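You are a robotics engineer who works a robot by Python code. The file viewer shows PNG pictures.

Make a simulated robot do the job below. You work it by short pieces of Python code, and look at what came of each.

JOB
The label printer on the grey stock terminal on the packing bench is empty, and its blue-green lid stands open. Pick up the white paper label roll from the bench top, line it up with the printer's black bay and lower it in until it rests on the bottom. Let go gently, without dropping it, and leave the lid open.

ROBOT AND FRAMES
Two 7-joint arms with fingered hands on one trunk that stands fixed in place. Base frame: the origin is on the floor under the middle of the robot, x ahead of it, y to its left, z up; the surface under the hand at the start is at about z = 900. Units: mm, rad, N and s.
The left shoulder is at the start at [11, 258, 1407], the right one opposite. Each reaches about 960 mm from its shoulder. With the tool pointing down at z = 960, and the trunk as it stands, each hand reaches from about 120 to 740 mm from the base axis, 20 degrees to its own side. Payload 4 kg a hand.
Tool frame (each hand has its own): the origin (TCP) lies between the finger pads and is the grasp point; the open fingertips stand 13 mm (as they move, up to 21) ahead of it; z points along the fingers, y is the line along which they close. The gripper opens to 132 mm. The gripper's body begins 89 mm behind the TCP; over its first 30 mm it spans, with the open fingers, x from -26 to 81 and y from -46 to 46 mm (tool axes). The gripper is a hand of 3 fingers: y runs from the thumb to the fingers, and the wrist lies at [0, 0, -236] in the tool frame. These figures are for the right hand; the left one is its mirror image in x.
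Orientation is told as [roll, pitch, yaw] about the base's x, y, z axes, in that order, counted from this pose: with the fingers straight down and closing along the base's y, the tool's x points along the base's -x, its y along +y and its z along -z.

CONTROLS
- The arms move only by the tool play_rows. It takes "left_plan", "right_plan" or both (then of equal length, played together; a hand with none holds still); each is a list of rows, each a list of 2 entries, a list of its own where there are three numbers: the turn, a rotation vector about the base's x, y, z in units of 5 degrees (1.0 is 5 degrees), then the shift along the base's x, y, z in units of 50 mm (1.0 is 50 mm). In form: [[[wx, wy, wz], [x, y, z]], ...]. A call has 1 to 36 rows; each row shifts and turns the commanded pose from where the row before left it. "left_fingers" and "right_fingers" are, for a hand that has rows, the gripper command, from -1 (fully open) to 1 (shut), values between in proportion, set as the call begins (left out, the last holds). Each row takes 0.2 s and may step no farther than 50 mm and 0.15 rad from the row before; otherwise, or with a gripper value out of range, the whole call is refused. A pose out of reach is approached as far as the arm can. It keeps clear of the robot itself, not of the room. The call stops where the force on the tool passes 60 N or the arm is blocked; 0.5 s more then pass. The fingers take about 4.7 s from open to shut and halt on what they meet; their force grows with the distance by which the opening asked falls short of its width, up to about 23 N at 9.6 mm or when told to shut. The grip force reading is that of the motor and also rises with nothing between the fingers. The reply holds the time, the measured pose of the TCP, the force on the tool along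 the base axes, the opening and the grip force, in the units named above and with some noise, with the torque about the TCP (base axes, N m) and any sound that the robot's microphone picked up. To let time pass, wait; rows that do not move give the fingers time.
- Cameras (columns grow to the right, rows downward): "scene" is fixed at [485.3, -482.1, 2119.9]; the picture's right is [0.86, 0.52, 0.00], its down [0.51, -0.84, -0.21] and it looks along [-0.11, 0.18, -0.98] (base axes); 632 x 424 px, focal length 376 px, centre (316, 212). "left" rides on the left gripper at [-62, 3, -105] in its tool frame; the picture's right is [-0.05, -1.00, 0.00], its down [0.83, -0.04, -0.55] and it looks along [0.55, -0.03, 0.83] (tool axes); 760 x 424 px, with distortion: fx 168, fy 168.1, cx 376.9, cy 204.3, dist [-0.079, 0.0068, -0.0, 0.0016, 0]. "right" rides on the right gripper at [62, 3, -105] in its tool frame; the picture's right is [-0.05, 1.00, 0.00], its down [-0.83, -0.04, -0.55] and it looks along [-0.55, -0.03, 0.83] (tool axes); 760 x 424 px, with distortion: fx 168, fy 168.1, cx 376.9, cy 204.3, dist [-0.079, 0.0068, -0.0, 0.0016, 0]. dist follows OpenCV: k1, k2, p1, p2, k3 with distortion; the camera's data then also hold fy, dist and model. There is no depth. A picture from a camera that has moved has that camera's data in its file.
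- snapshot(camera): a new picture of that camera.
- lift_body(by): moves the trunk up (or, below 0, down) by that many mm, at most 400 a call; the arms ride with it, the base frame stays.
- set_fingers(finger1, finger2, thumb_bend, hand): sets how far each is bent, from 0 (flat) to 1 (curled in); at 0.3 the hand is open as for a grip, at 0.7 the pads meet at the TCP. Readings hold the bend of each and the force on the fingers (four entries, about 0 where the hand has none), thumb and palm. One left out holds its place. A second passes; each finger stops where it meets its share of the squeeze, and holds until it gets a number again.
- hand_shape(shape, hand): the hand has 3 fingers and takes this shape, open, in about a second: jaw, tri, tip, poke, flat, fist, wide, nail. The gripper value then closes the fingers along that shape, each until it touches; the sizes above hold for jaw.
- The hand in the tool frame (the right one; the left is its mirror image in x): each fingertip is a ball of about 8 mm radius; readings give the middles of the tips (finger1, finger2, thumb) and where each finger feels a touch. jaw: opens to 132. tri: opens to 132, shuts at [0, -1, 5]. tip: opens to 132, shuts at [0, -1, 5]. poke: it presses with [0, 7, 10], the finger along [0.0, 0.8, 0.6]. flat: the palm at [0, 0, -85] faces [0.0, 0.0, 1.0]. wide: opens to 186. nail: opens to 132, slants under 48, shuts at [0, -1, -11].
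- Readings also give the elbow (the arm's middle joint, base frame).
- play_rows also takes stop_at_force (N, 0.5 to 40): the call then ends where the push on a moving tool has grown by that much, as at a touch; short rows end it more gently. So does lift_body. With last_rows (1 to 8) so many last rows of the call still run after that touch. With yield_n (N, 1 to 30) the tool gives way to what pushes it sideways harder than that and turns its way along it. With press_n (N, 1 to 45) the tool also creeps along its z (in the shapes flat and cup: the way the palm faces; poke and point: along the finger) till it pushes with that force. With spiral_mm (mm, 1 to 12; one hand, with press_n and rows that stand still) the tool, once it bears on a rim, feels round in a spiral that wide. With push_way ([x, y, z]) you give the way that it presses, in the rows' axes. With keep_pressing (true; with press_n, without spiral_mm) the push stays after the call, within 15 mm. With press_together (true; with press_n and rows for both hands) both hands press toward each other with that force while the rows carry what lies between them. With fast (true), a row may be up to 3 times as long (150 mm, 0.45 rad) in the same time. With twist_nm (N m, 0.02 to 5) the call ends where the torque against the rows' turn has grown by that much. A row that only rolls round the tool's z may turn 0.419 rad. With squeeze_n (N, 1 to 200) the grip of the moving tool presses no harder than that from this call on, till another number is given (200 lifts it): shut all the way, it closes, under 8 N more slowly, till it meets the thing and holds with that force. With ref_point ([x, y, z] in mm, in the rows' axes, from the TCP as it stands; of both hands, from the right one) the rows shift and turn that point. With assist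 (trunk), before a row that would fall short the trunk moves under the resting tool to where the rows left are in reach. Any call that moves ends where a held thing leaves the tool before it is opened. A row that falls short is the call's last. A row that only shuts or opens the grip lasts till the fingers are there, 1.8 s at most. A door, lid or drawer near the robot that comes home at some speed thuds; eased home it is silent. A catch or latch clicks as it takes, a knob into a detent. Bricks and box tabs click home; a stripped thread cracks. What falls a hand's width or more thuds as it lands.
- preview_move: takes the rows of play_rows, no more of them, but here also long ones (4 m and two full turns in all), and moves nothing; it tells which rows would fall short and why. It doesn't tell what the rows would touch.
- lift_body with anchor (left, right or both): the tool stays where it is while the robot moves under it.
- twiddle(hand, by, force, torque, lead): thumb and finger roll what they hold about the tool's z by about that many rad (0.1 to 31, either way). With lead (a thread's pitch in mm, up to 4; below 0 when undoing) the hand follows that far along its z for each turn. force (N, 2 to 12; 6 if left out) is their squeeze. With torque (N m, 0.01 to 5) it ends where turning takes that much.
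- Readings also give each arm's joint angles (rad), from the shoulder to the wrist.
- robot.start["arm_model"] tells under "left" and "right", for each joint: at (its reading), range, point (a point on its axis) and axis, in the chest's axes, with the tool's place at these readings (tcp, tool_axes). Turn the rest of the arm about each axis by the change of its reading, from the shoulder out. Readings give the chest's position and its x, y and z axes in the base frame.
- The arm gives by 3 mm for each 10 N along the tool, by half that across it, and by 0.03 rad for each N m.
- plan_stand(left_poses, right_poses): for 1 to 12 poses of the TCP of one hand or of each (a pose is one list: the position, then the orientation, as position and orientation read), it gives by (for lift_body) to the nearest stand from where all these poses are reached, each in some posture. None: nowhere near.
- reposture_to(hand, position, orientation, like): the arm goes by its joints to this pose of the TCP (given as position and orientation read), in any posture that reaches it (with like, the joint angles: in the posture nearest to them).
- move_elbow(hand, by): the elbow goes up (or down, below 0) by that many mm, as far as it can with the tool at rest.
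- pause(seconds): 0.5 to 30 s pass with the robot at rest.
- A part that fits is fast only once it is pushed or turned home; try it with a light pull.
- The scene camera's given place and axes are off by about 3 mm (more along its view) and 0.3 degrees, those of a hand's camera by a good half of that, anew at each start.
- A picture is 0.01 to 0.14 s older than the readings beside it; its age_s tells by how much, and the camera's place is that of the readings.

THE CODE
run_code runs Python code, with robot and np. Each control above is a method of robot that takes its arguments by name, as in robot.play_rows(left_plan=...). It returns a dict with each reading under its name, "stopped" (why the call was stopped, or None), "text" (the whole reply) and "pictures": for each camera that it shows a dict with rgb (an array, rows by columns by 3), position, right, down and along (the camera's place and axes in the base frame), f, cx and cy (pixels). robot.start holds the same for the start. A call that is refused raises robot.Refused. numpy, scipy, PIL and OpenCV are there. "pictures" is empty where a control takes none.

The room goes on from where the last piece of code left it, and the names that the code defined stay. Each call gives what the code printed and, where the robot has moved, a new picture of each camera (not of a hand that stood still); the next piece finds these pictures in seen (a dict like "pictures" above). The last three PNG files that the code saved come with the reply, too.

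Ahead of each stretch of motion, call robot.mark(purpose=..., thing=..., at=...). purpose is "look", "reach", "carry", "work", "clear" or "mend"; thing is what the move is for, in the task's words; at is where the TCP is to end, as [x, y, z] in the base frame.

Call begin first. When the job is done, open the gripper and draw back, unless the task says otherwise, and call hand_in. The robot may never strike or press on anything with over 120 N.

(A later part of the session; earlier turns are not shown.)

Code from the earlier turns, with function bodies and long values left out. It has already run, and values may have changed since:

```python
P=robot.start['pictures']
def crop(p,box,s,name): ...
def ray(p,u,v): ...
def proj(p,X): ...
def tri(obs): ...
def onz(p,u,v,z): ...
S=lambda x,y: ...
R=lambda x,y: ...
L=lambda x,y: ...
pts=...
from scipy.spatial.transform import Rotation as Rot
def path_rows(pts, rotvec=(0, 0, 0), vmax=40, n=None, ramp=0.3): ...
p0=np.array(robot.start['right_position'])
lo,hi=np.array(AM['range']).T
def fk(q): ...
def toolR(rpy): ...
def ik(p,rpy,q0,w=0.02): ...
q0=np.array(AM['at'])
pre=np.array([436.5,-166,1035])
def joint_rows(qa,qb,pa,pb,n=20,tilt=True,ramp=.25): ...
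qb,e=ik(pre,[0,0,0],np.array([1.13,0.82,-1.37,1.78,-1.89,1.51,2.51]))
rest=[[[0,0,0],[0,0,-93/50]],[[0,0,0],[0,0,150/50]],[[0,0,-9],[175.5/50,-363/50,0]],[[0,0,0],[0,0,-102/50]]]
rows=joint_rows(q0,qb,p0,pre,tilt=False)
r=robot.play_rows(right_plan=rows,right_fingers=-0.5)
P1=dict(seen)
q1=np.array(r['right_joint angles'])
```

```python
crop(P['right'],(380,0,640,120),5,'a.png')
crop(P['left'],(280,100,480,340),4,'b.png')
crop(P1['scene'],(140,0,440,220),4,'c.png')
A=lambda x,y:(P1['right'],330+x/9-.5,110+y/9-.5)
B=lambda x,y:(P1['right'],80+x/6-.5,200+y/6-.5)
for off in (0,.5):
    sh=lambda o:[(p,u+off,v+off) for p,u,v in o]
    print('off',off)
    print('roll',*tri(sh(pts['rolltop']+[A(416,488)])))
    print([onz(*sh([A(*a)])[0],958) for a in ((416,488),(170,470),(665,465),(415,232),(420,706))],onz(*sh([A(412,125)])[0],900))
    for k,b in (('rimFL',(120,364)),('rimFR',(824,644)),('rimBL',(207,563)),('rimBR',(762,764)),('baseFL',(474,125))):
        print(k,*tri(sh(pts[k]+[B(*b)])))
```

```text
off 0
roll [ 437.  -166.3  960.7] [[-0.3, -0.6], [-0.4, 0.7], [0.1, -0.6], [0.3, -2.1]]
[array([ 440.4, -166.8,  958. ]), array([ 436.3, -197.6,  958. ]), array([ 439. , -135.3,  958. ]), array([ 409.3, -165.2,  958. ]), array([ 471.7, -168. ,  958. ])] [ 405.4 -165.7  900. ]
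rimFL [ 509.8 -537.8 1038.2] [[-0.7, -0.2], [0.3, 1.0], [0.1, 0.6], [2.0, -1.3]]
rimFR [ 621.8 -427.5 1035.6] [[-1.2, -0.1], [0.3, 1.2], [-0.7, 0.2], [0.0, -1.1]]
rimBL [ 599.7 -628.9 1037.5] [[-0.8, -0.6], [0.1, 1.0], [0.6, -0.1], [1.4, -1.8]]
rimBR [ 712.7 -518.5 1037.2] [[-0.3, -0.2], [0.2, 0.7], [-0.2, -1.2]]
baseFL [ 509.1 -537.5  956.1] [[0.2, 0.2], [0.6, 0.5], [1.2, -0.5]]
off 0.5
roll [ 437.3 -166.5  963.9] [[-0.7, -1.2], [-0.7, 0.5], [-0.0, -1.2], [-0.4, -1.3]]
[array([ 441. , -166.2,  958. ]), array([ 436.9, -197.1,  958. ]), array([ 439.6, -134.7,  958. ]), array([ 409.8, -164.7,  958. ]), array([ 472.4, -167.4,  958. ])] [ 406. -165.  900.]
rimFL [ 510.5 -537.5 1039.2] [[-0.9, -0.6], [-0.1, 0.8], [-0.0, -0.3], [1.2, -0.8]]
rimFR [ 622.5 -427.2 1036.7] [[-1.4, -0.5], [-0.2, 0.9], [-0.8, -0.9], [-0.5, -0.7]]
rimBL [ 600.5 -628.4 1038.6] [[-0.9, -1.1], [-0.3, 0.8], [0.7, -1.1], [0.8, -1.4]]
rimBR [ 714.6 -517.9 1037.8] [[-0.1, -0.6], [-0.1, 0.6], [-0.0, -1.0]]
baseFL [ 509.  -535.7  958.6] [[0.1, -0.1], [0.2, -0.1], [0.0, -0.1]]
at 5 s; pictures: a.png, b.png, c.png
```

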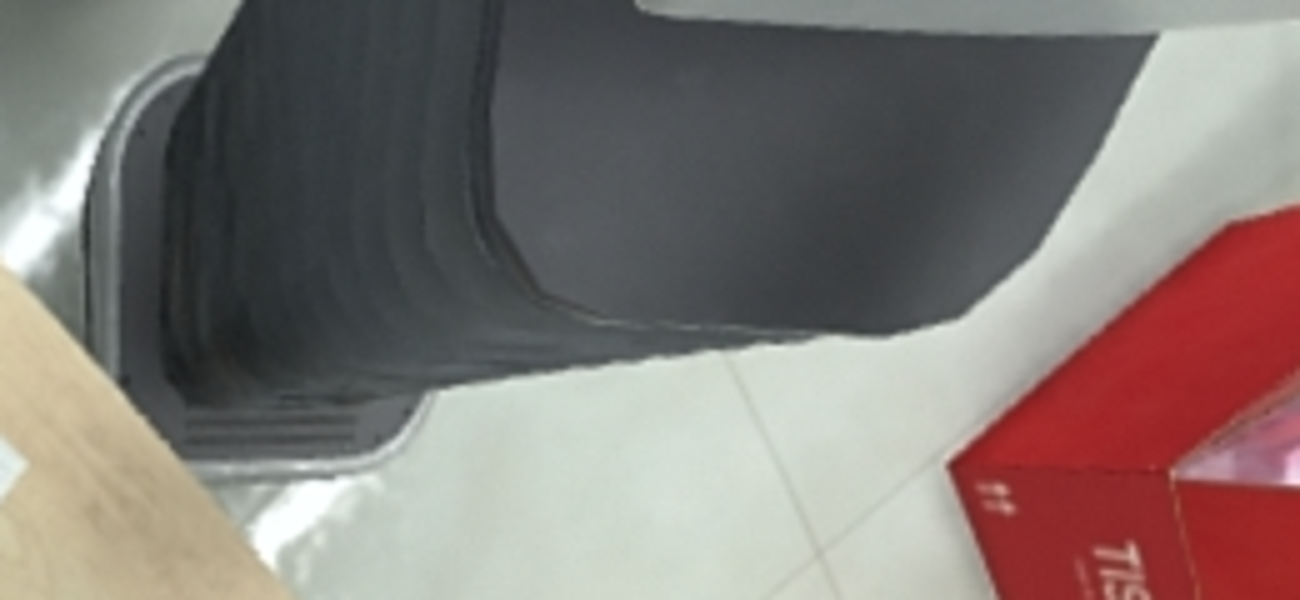

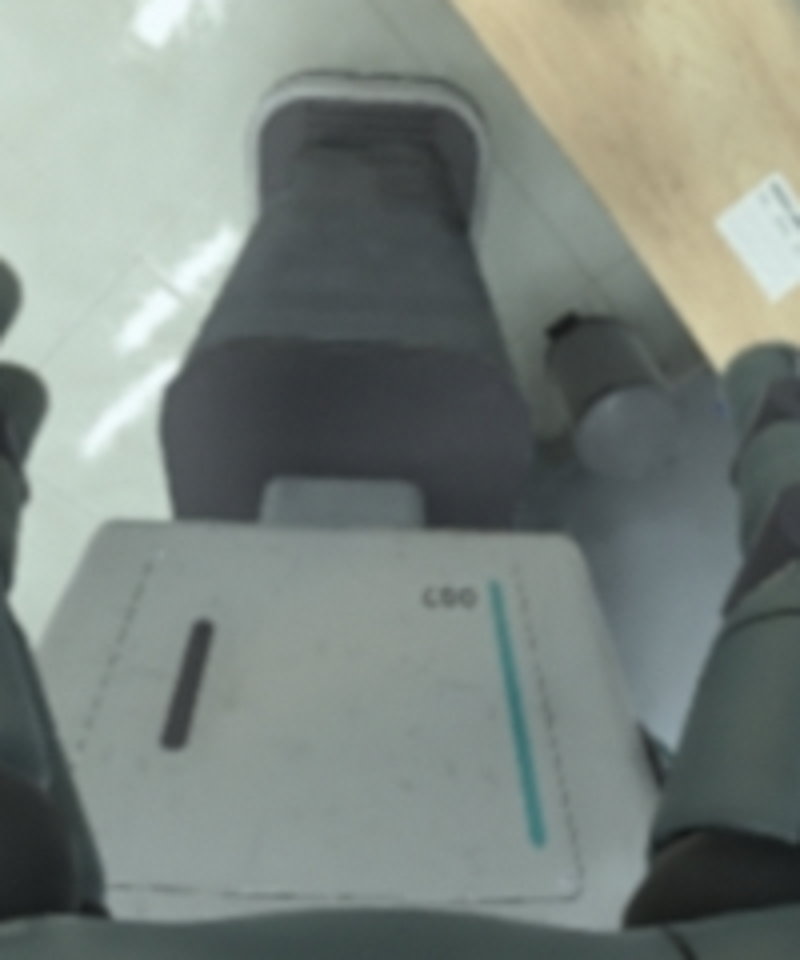

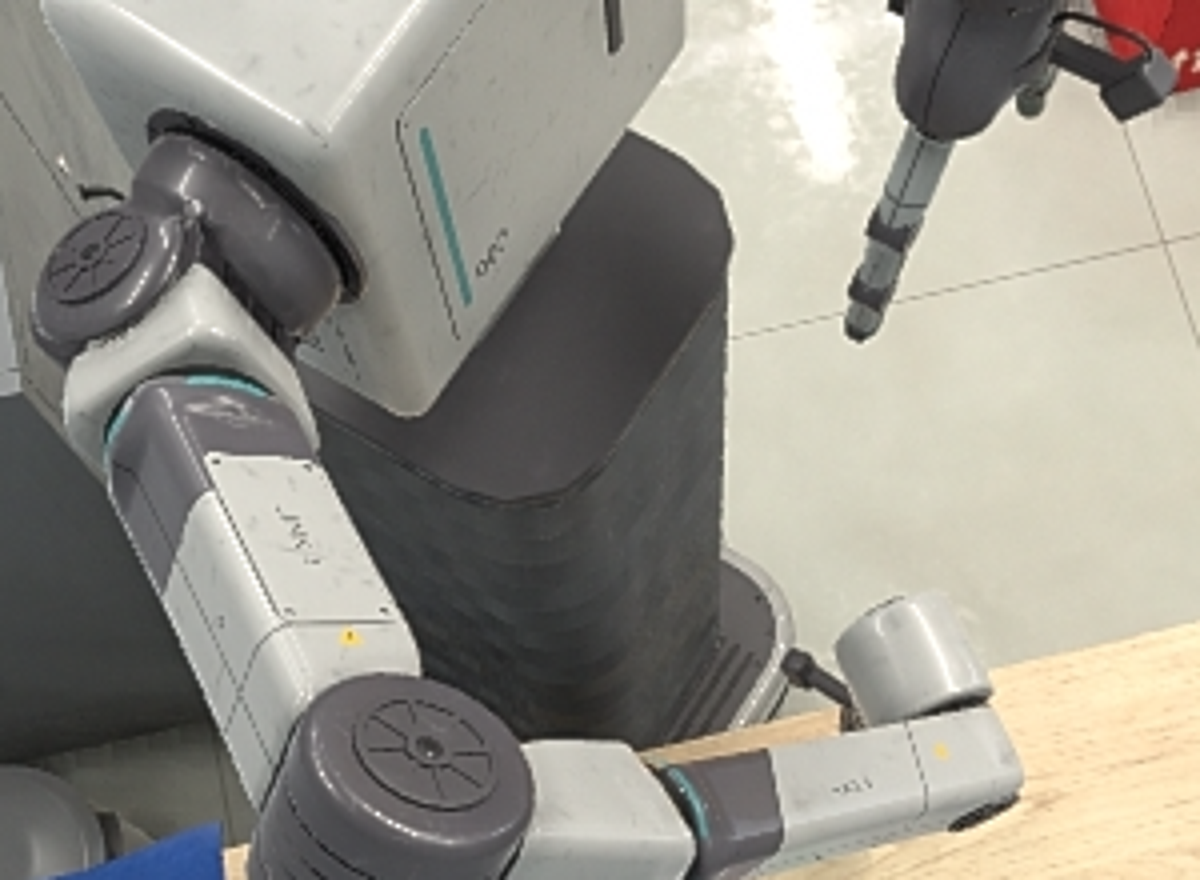

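```python
robot.mark(purpose="reach",thing="white paper label roll",at=[437,-166,941])
r=robot.lift_body(by=-200,anchor='right')
def show(r):
    print('stopped:',r['stopped']);print('\n'.join(l for l in r['text'].split('\n') if not l.startswith('left_') or l.startswith('left_pos') or l.startswith('left_force')))
show(r)
```

```text
stopped: None
time: 8.2
left_position: [339.4, -19.8, 1269.0]
left_force: [-0.5, 0.1, -0.3]
right_position: [435.0, -166.4, 1037.8]
right_orientation: [0.002, -0.003, -0.002]
right_force: [0.8, 0.1, 0.4]
right_ft_torque: [0.0, 0.01, 0.0]
right_width: 96.8
right_grasp_force: 0.1
right_shape: jaw
right_bend: [0.4, 0.4, 0.41]
right_finger forces: [0.0, 0.0, 0.0, 0.0, 0.0, 0.0]
right_fingertips: [[11.9, 56.9, 5.5], [-11.8, 56.3, 4.3], [-0.8, -57.8, 3.7]]
right_joint angles: [-0.646, 2.358, 0.859, 1.998, -1.115, 1.281, 2.524]
right_elbow: [248.7, -482.8, 1367.7]
trunk travel left (down, up): [-231.0, 231.0]
chest position: [19.9, -1.5, 1204.7]
chest axes: [[0.9903, 0.0001, -0.1388], [0.0, 1.0, 0.0009], [0.1388, -0.0009, 0.9903]]
at 8 s; pictures: scene, left
```

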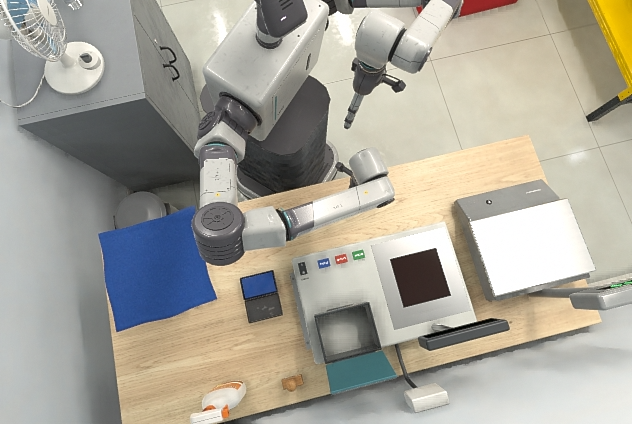

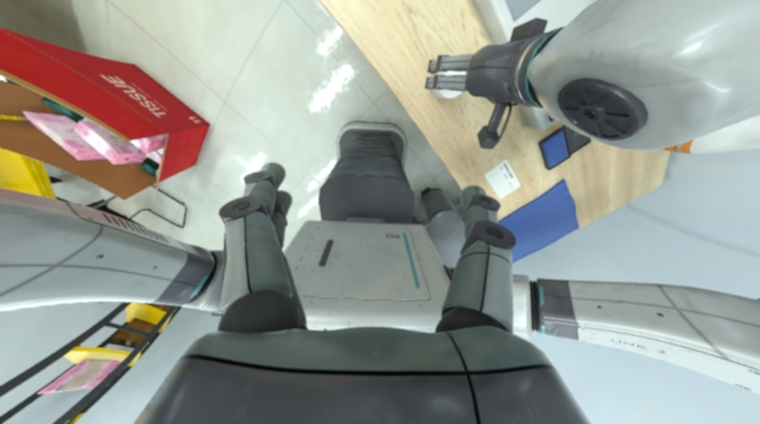

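```python
cur=np.array(r['right_position']);G=np.array([437,-166.5,941])
rows=path_rows([cur,G],n=7)
pv=robot.preview_move(right_plan=rows+[[[0,0,0],[0,0,1.2]],[[0,0,-3],[1,-2,2]],[[0,0,-6],[125/50,-263/50,0]],[[0,0,0],[0,0,-2.3]]])['text'];print(pv)
if pv.startswith('every'):
    robot.mark(purpose="reach",thing="white paper label roll",at=G.tolist())
    r=robot.play_rows(right_plan=rows);show(r)
```

```text
every row is in reach
right fingertips at the last pose, as now bent (base frame): [[644.0, -479.0, 981.0], [661.0, -496.0, 981.0], [571.0, -569.0, 982.0]]
stopped: None
time: 10.6
left_position: [340.9, -20.7, 1268.5]
left_force: [-0.3, -0.1, 0.2]
right_position: [437.4, -165.1, 942.6]
right_orientation: [0.002, -0.002, -0.002]
right_force: [0.1, -0.6, -0.9]
right_ft_torque: [0.04, -0.01, -0.02]
right_width: 96.8
right_grasp_force: 0.1
right_shape: jaw
right_bend: [0.4, 0.4, 0.41]
right_finger forces: [0.0, 0.0, 0.0, 0.0, 0.1, 0.0]
right_fingertips: [[11.9, 56.9, 5.5], [-11.8, 56.3, 4.3], [-0.8, -57.8, 3.7]]
right_joint angles: [-0.78, 2.417, 0.764, 2.009, -1.244, 1.089, 2.58]
right_elbow: [281.2, -467.4, 1341.9]
right joints allow a turn about the tool's z of: [0.524, -5.585]
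trunk travel left (down, up): [-231.0, 231.0]
chest position: [20.2, -0.4, 1203.0]
chest axes: [[0.99, 0.0001, -0.1409], [0.0, 1.0, 0.0008], [0.1409, -0.0008, 0.99]]
at 11 s; pictures: scene, right
```

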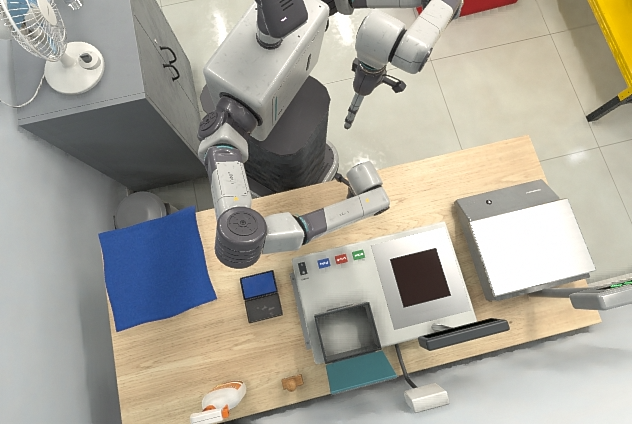

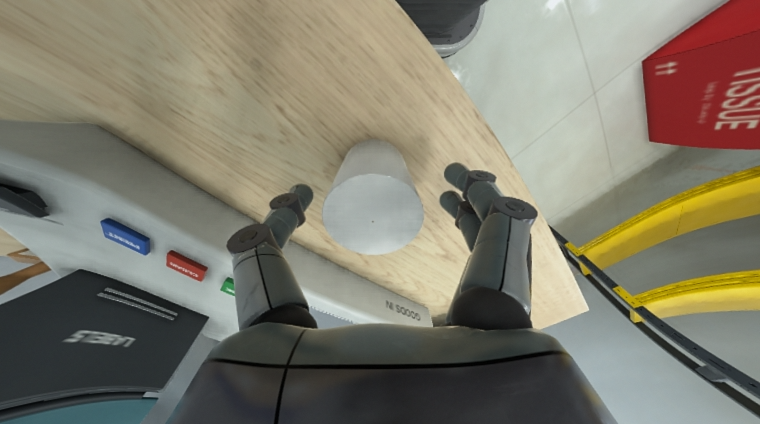

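```python
P2=dict(seen)
X,e=tri([A(416,488),(P2['right'],372.3,221.3)]+pts['rolltop']);print(X,e)
print(tri([A(416,488),(P2['right'],372.3,221.3)]),[onz(P2['right'],u,v,958) for u,v in ((372.3,221.3),(322,213),(423,213))],onz(P2['right'],374,139,900))
if np.linalg.norm(X[:2]-np.array(r['right_position'][:2]))<5:
    robot.mark(purpose="reach",thing="white paper label roll",at=G.tolist())
    r=robot.play_rows(right_plan=[[[0,0,0],[0,0,0]]]*2,right_fingers=1,squeeze_n=14);show(r)
```

```text
[ 436.9 -166.4  966. ] [[0.2, -0.6], [-1.9, -5.8], [-0.2, -1.0], [-0.0, 1.0], [0.6, -0.6]]
(array([ 434.6, -165.6,  974.2]), [[0.7, 0.0], [-1.3, -0.1]]) [array([ 448. , -166.1,  958. ]), array([ 439.1, -199. ,  958. ]), array([ 442.9, -132.2,  958. ])] [ 406.8 -163.1  900. ]
stopped: None
time: 13.4
left_position: [340.9, -21.0, 1268.4]
left_force: [-0.6, 0.2, 0.0]
right_position: [437.5, -165.4, 942.6]
right_orientation: [0.002, -0.002, -0.002]
right_force: [-0.3, 0.1, -0.2]
right_mean force: [0.0, -0.02, -0.05]
right_ft_torque: [0.0, 0.0, -0.01]
right_width: 50.1
right_grasp_force: 14.4
right_shape: jaw
right_bend: [0.56, 0.57, 0.53]
right_finger forces: [6.4, 6.3, 0.0, 0.0, 12.9, 0.0]
right_fingertips: [[11.2, 30.9, 4.6], [-11.5, 29.5, 5.1], [0.0, -36.8, 3.7]]
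right_touch: [[11.8, 26.4, 4.9], [-9.3, 24.8, 4.8], [0.9, -31.1, 3.9]]
right_joint angles: [-0.78, 2.417, 0.764, 2.007, -1.244, 1.089, 2.578]
right_elbow: [281.2, -467.4, 1341.9]
right joints allow a turn about the tool's z of: [0.524, -5.585]
trunk travel left (down, up): [-231.0, 231.0]
chest position: [20.1, -0.7, 1203.0]
chest axes: [[0.99, 0.0001, -0.1408], [0.0, 1.0, 0.001], [0.1408, -0.001, 0.99]]
at 13 s; pictures: scene, right
```

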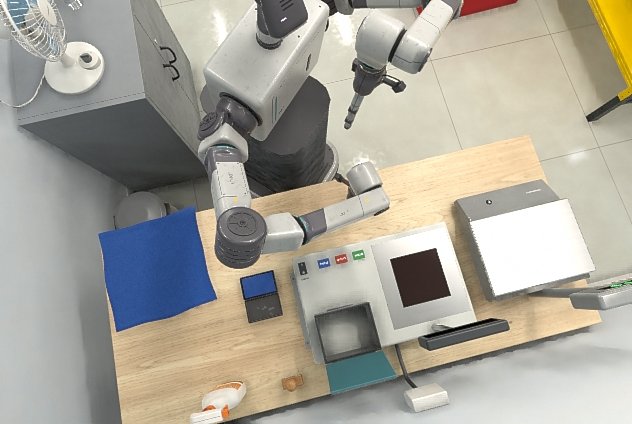

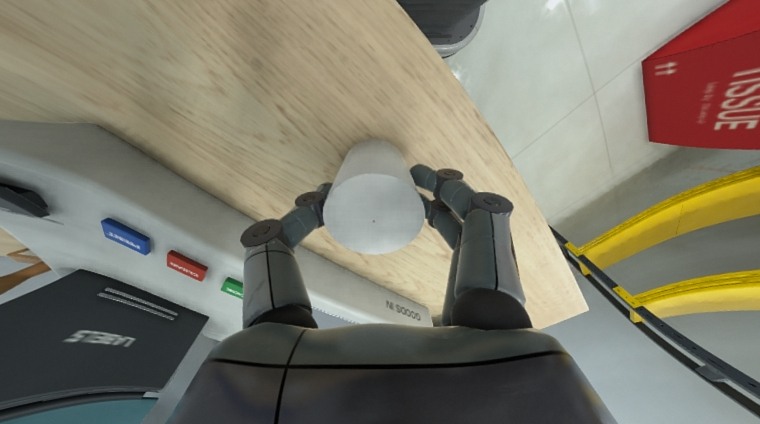

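```python
def bez(Ps,n=100):
    Ps=np.array(Ps,float);t=np.linspace(0,1,n)[:,None]
    return (1-t)**3*Ps[0]+3*t*(1-t)**2*Ps[1]+3*t*t*(1-t)*Ps[2]+t**3*Ps[3]
cur=np.array(r['right_position']);H=np.array([611,-528,1115.])
pth=bez([cur,cur+[0,0,170],[520,-340,1150],H])
rows=path_rows(pth,n=18)
# turn only once the roll is off the bench
w=np.r_[np.zeros(4),np.sin(np.linspace(0,np.pi,16))[1:-1]];w/=w.sum()
for x,a in zip(rows,w): x[0]=[0,0,-9*a]
pv=robot.preview_move(right_plan=rows+[[[0,0,0],[0,0,-2.5]]])['text'];print(pv)
if pv.startswith('every'):
    robot.mark(purpose="carry",thing="white paper label roll",at=[611,-528,995])
    r=robot.play_rows(right_plan=rows);show(r)
```

```text
every row is in reach
right fingertips at the last pose, as now bent (base frame): [[624.0, -497.0, 984.0], [640.0, -515.0, 984.0], [584.0, -554.0, 985.0]]
stopped: None
time: 17.6
left_position: [340.5, -21.0, 1268.3]
left_force: [-0.5, 1.0, 0.3]
right_position: [610.0, -529.1, 1113.8]
right_orientation: [0.0, -0.001, -0.783]
right_force: [-0.3, 0.7, -1.3]
right_ft_torque: [0.0, 0.01, 0.01]
right_width: 50.0
right_grasp_force: 14.2
right_shape: jaw
right_bend: [0.56, 0.57, 0.53]
right_finger forces: [6.9, 6.1, 0.0, 0.1, 13.0, 0.0]
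right_fingertips: [[11.2, 30.9, 4.6], [-11.5, 29.5, 5.1], [0.0, -36.8, 3.7]]
right_touch: [[10.5, 25.5, 4.5], [-9.9, 24.6, 4.8], [0.8, -31.5, 4.1]]
right_joint angles: [-0.672, 2.208, 0.667, 1.012, -1.087, 1.59, 2.239]
right_elbow: [228.8, -519.7, 1329.3]
right joints allow a turn about the tool's z of: [0.698, -5.236]
trunk travel left (down, up): [-231.0, 231.0]
chest position: [20.8, -2.0, 1202.9]
chest axes: [[0.99, 0.0003, -0.141], [0.0, 1.0, 0.002], [0.141, -0.002, 0.99]]
at 18 s; pictures: scene, right
```

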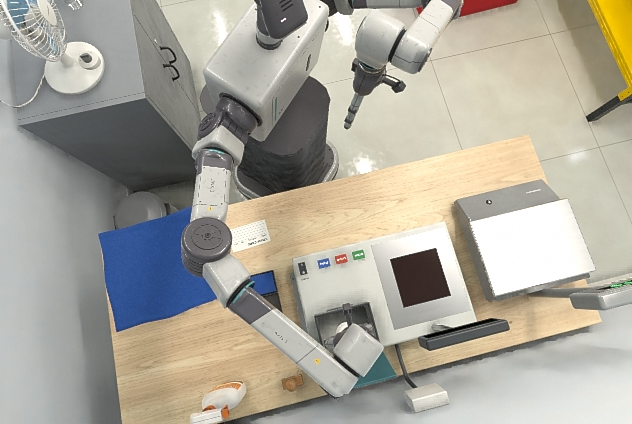

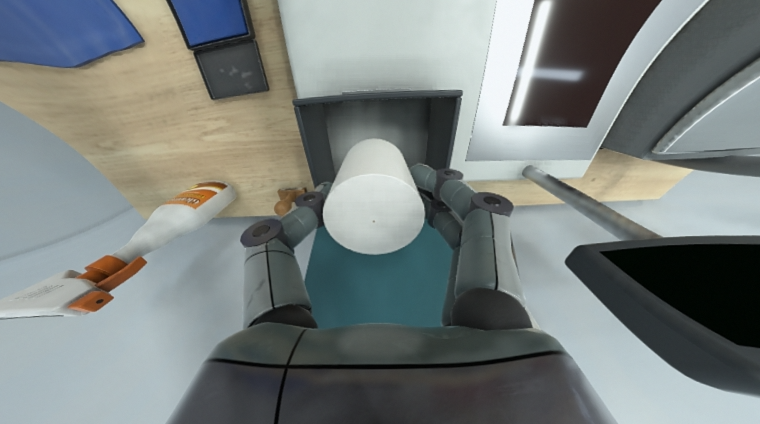

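```python
P3=dict(seen)
p=dict(P3['right']);p['rgb']=(255*(p['rgb']/255.)**.6).astype(np.uint8)
crop(p,(280,75,480,245),6,'a.png')
U=np.array([1,1,0])/2**.5;V=np.array([1,-1,0])/2**.5
cur=np.array(r['right_position'])
for k,b,c in (('rimFL',(120,364),(292.5,99)),('rimFR',(824,644),(462.5,90))):
    X,e=tri(pts[k]+[B(*b),(P3['right'],*c)]);print(k,X,e,(X-cur)@U,(X-cur)@V)
    X,e=tri([B(*b),(P3['right'],*c)]);print(k,X,e,(X-cur)@U,(X-cur)@V)
    X=onz(P3['right'],*c,1038);print('  ',(X-cur)@U,(X-cur)@V)
```

```text
rimFL [ 509.7 -537.2 1038.2] [[-0.6, -0.3], [0.5, 1.0], [-0.1, 0.5], [2.3, -1.3], [-1.2, 1.2]] -76.65037508062177 -65.19524522539966
rimFL [ 509.9 -535.3 1040.3] [[1.2, 0.1], [-1.1, -0.2]] -75.16545084012996 -66.39732675341686
   -75.16545084012995 -66.11448404094219
rimFR [ 621.6 -426.3 1036.9] [[-1.0, -0.4], [0.5, 1.3], [-0.7, -0.1], [0.0, -0.3], [-3.9, 1.0]] 80.89301576774105 -64.48813844421312
rimFR [ 622.  -424.6 1038.3] [[0.6, 0.7], [-1.5, -0.2]] 82.37794000823278 -65.40737725975563
   84.07499628308048 -65.26595590351837
at 18 s; pictures: a.png
```

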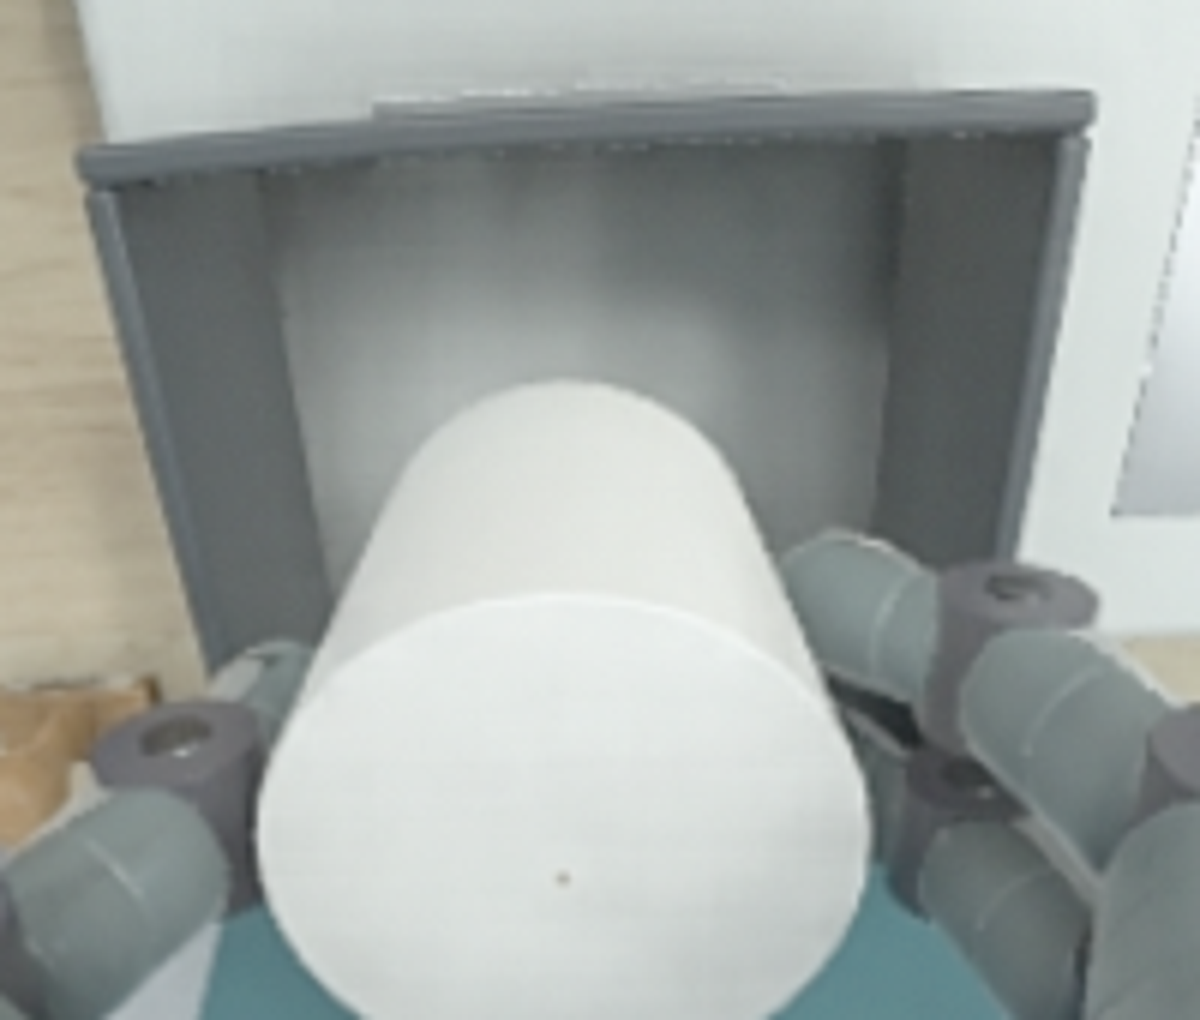

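```python
T=cur+5.5*U;T[2]=1010
robot.mark(purpose="carry",thing="white paper label roll",at=[T[0],T[1],995])
mid=T.copy();mid[2]=1060
r=robot.play_rows(right_plan=path_rows([cur,mid,T],n=8))
print(r['stopped'],r['right_position'],r['right_force'],r['right_finger forces'])
if r['stopped'] is None and np.linalg.norm(r['right_force'])<4:
    r=robot.play_rows(right_plan=[[[0,0,0],[0,0,-1.5/50]]]*18,stop_at_force=2.5);show(r)
```

```text
None [615.4, -525.6, 1009.9] [-0.1, -0.6, -2.0] [6.9, 6.0, 0.0, 0.1, 12.9, 0.1]
stopped: stopped in row 9 (right hand): the force on the tool changed by as much as was asked; the commanded pose now lies on the row's line, as far along as the tool got
time: 21.8
left_position: [339.2, -20.7, 1268.2]
left_force: [-0.8, 0.0, 0.6]
right_position: [615.8, -523.2, 1001.7]
right_orientation: [0.0, -0.001, -0.782]
right_force: [0.0, 0.6, -0.7]
right_ft_torque: [0.0, -0.05, 0.0]
right_width: 50.0
right_grasp_force: 14.2
right_shape: jaw
right_bend: [0.56, 0.57, 0.53]
right_finger forces: [7.4, 6.2, 0.1, 0.0, 13.5, 0.1]
right_fingertips: [[11.2, 30.9, 4.6], [-11.5, 29.5, 5.1], [0.0, -36.8, 3.7]]
right_touch: [[11.2, 25.0, 5.6], [-10.0, 23.4, 5.5], [1.2, -31.1, 4.3]]
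right_joint angles: [-0.824, 2.164, 0.646, 1.098, -1.094, 1.382, 2.274]
right_elbow: [238.1, -531.5, 1297.8]
right joints allow a turn about the tool's z of: [0.698, -5.236]
trunk travel left (down, up): [-231.0, 230.0]
chest position: [21.0, -2.1, 1203.2]
chest axes: [[0.99, 0.0003, -0.1409], [0.0, 1.0, 0.0021], [0.1409, -0.0021, 0.99]]
stopped in row 9 (right hand): the force on the tool changed by as much as was asked; the commanded pose now lies on the row's line, as far along as the tool got
at 22 s; pictures: scene, right
```

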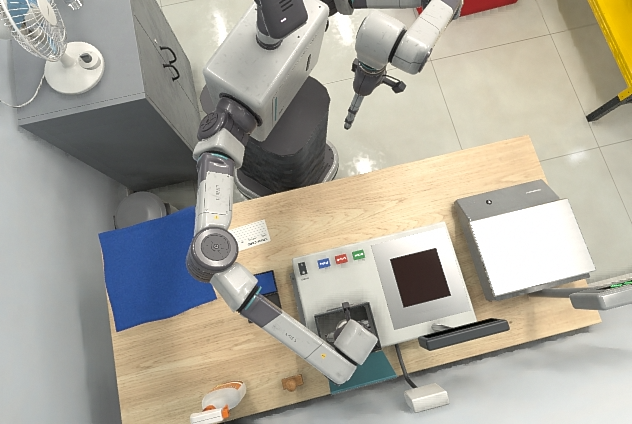

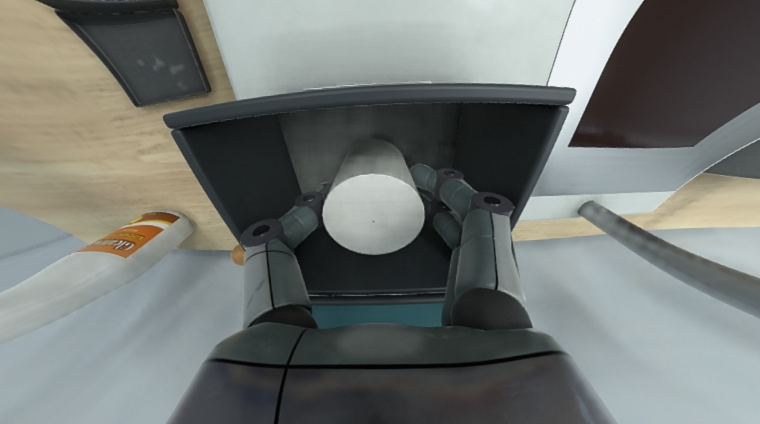

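```python
P4=dict(seen)
p=dict(P4['right']);p['rgb']=(255*(p['rgb']/255.)**.55).astype(np.uint8)
crop(p,(150,70,590,330),3,'a.png')
cur=np.array(r['right_position'])
for c3,c4 in (((292.5,99),(163,115)),((462.5,90),(577,89)),((466,160),(548,194)),((504.5,125),(568.5,146.5))):
    X,e=tri([(P3['right'],*c3),(P4['right'],*c4)]);print(X,e,(X-cur)@U,(X-cur)@V)
for z in (950,955,958,962):
    a=onz(P4['right'],289,155,z);b=onz(P4['right'],457,140,z);print(z,(a-cur)@U,(b-cur)@U)
for px in ((215,190),(535,165)):
    a=onz(P4['right'],*px,1038);print('inner rim',(a-cur)@U,(a-cur)@V)
```

```text
[ 510.9 -534.1 1041.6] [[-0.1, -0.6], [0.6, 1.3]] -81.88296526140216 -66.46803743153545
[ 621.2 -424.6 1043. ] [[0.1, -1.0], [-0.9, 2.5]] 73.53910524340101 -65.90235200658617
[ 686.7 -449.1 1026.1] [[4.1, -8.1], [-9.8, 13.9]] 102.53048327204947 -2.2627416997969028
[ 731.3 -377.4  957.8] [[0.2, -0.4], [-0.4, 0.6]] 184.7670019240449 -21.425335469952437
950 -84.0749962830804 74.74118677141814
955 -81.24656915833421 72.40773439350252
958 -79.54951288348651 71.0642315092481
962 -77.35748186180828 69.22575387816306
inner rim -80.9637264458596 -30.617723625377554
inner rim 74.03407999023163 -35.99173516239525
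at 22 s; pictures: a.png
```

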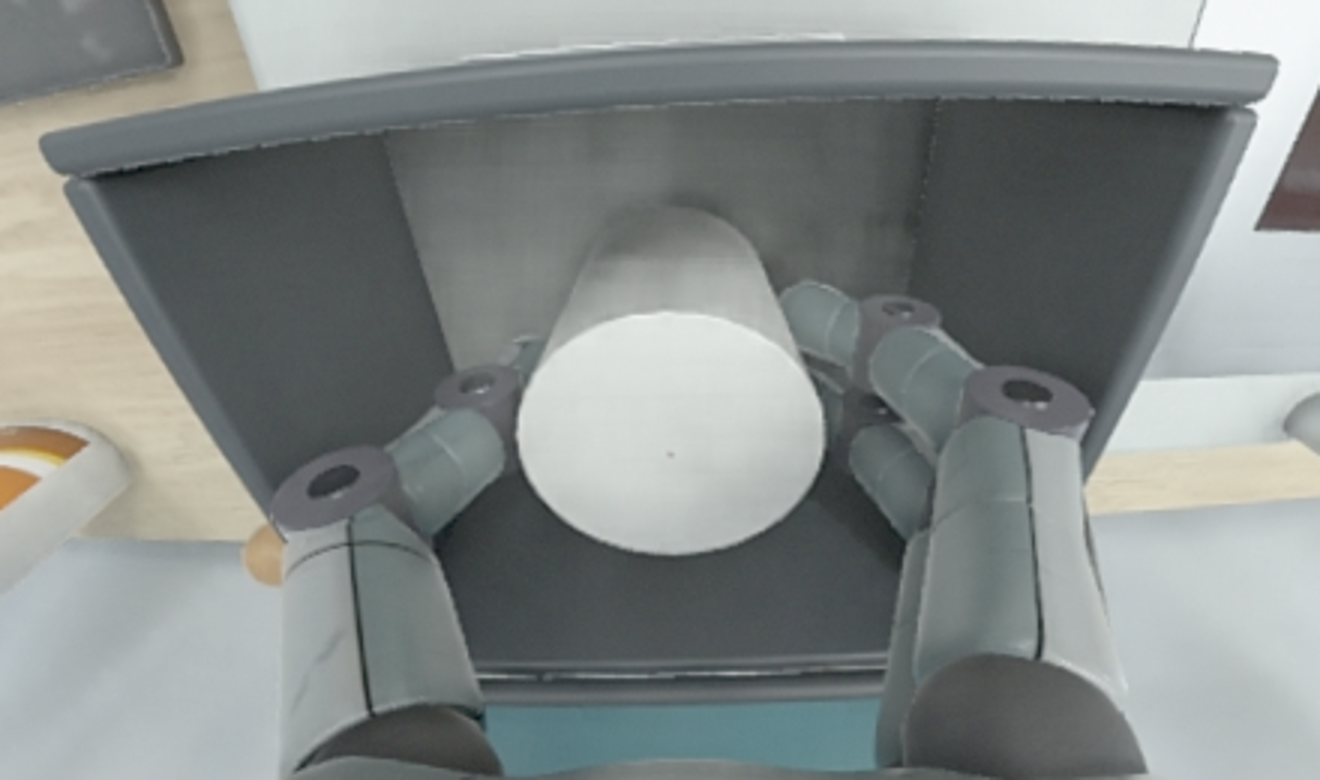

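```python
r=robot.pause(seconds=0.5)
print({k:v for k,v in r.items() if k.startswith('right') and ('force' in k or 'pos' in k)})
```

```text
{'right_position': [615.7, -523.1, 1001.8], 'right_force': [0.2, 0.1, -2.3], 'right_mean force': [0.12, 0.07, -1.07], 'right_grasp_force': 14.2, 'right_finger forces': [7.4, 6.2, 0.0, 0.1, 13.5, 0.0]}
at 22 s; pictures: scene
```

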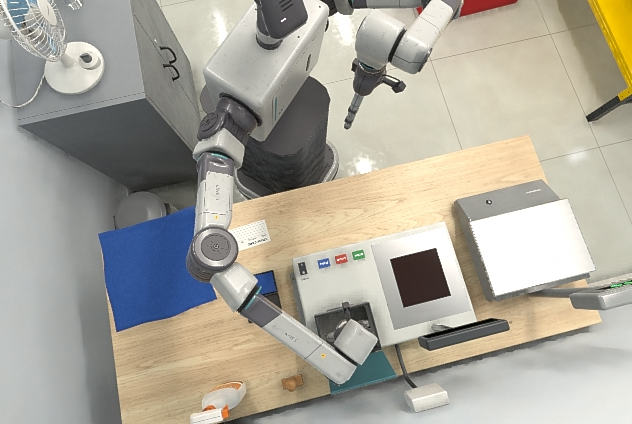

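```python
Z=[[0,0,0],[0,0,0]]
robot.mark(purpose="carry",thing="white paper label roll",at=[615,-524,1000])
r=robot.play_rows(right_plan=[[[0,0,0],[-1/50,-1/50,-.6/50]],[[0,0,0],[0,0,-.8/50]],Z,Z,Z])
print({k:v for k,v in r.items() if k.startswith('right') and ('force' in k or 'pos' in k or 'touch' in k)})
```

```text
{'right_position': [614.0, -524.4, 1000.6], 'right_force': [1.6, -0.3, 3.5], 'right_mean force': [0.52, -0.45, 2.27], 'right_grasp_force': 14.3, 'right_finger forces': [7.3, 6.4, 0.0, 0.0, 13.8, 0.0], 'right_touch': [[10.6, 25.0, 5.0], [-10.0, 23.9, 4.7], [0.9, -31.6, 3.7]]}
at 23 s; pictures: scene
```

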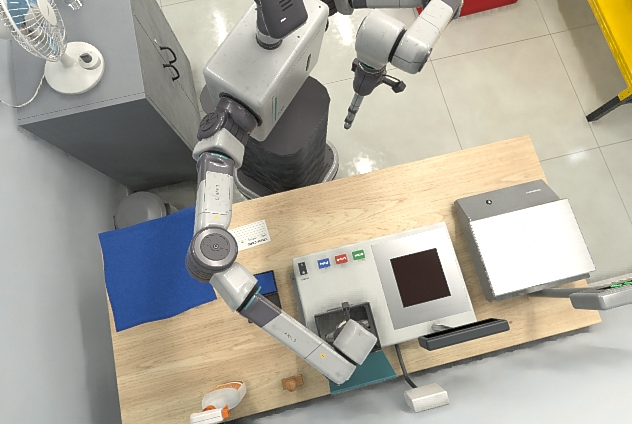

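```python
robot.mark(purpose="clear",thing="white paper label roll",at=[614,-524.4,1000.6])
r=robot.play_rows(right_plan=[Z],right_fingers=-0.1);show(r)
```

```text
stopped: None
time: 25.6
left_position: [338.8, -20.4, 1268.5]
left_force: [-0.3, 0.0, -0.3]
right_position: [613.5, -524.3, 1000.5]
right_orientation: [-0.001, -0.002, -0.784]
right_force: [-0.5, 0.2, -0.7]
right_mean force: [0.37, -0.11, 0.57]
right_ft_torque: [0.0, 0.0, -0.01]
right_width: 72.6
right_grasp_force: 0.1
right_shape: jaw
right_bend: [0.48, 0.48, 0.48]
right_finger forces: [0.0, 0.1, 0.1, 0.0, 0.0, 0.1]
right_fingertips: [[12.1, 44.0, 5.2], [-12.1, 43.7, 4.8], [-0.8, -45.2, 3.7]]
right_joint angles: [-0.82, 2.162, 0.642, 1.101, -1.096, 1.381, 2.276]
right_elbow: [237.4, -529.1, 1297.1]
right joints allow a turn about the tool's z of: [0.698, -5.236]
trunk travel left (down, up): [-231.0, 230.0]
chest position: [20.7, -1.9, 1203.2]
chest axes: [[0.9901, 0.0003, -0.1407], [0.0, 1.0, 0.0019], [0.1407, -0.0019, 0.99]]
at 26 s; pictures: scene, right
```

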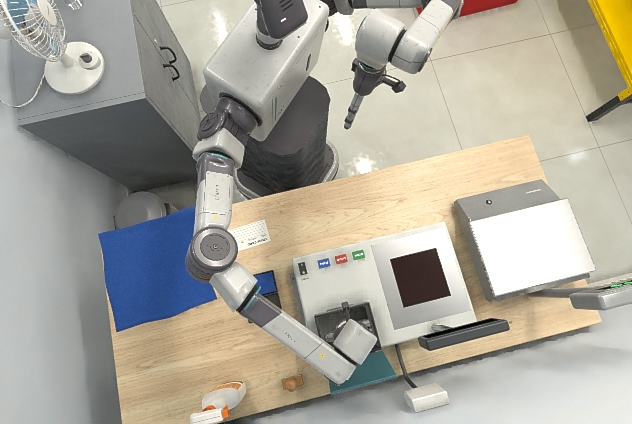

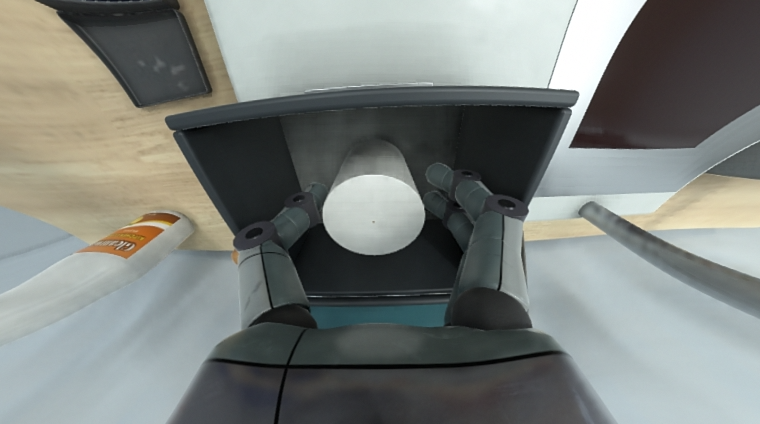

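```python
cur=np.array(r['right_position']);up=cur+[0,0,80];E=np.array([535,-450,1170.])
r1=path_rows([cur,up],n=5);r2=path_rows(bez([up,up+[0,0,40],E+[30,-30,-20],E]),n=8)
pv=robot.preview_move(right_plan=r1+r2)['text'];print(pv)
if pv.startswith('every'):
    robot.mark(purpose="clear",thing="white paper label roll",at=E.tolist())
    r=robot.play_rows(right_plan=r1);print(r['stopped'],r['right_position'],r['right_force'],[l for l in r['text'].split('\n') if 'sound' in l or 'heard' in l])
    if r['stopped'] is None:
        r=robot.play_rows(right_plan=r2,right_fingers=-1);show(r)
```

```text
every row is in reach
right fingertips at the last pose, as now bent (base frame): [[557.0, -411.0, 1164.0], [574.0, -428.0, 1164.0], [502.0, -483.0, 1165.0]]
None [613.1, -525.0, 1080.1] [-0.3, 0.0, 1.2] []
stopped: None
time: 29.8
left_position: [339.0, -20.4, 1268.4]
left_force: [0.1, 0.0, -0.3]
right_position: [533.4, -450.2, 1169.9]
right_orientation: [0.0, -0.005, -0.783]
right_force: [-0.2, -0.3, 0.5]
right_ft_torque: [0.02, -0.01, 0.0]
right_width: 131.2
right_grasp_force: 0.1
right_shape: jaw
right_bend: [0.3, 0.3, 0.3]
right_finger forces: [0.0, 0.1, 0.0, 0.1, 0.1, 0.0]
right_fingertips: [[12.8, 73.6, 5.4], [-11.5, 74.4, 4.9], [-0.4, -75.1, 4.1]]
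right_joint angles: [-0.375, 2.1, 0.642, 1.407, -1.134, 1.693, 2.512]
right_elbow: [169.1, -541.2, 1351.2]
right joints allow a turn about the tool's z of: [0.524, -5.585]
trunk travel left (down, up): [-231.0, 230.0]
chest position: [20.5, -1.7, 1202.7]
chest axes: [[0.99, 0.0002, -0.1409], [0.0, 1.0, 0.0017], [0.1409, -0.0017, 0.99]]
at 30 s; pictures: scene, right
```

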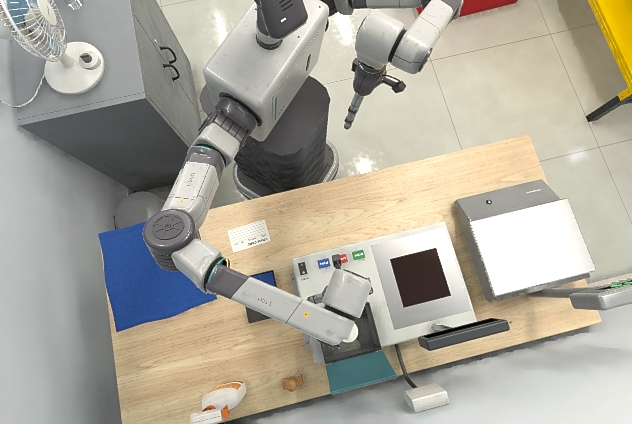

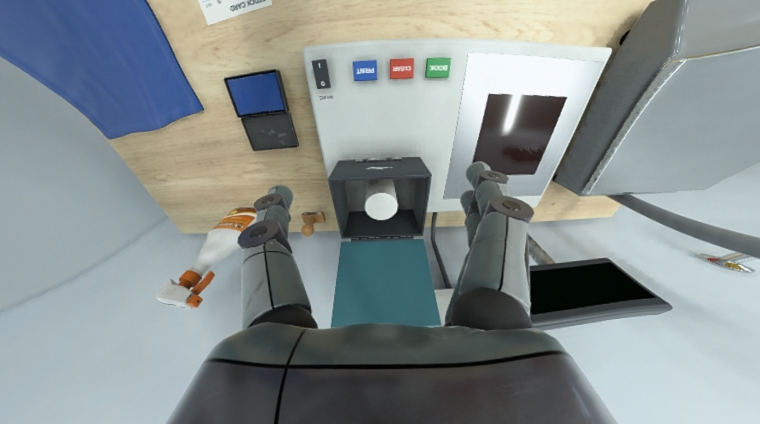

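Request:
hand_in()

```text
Handed in.
```

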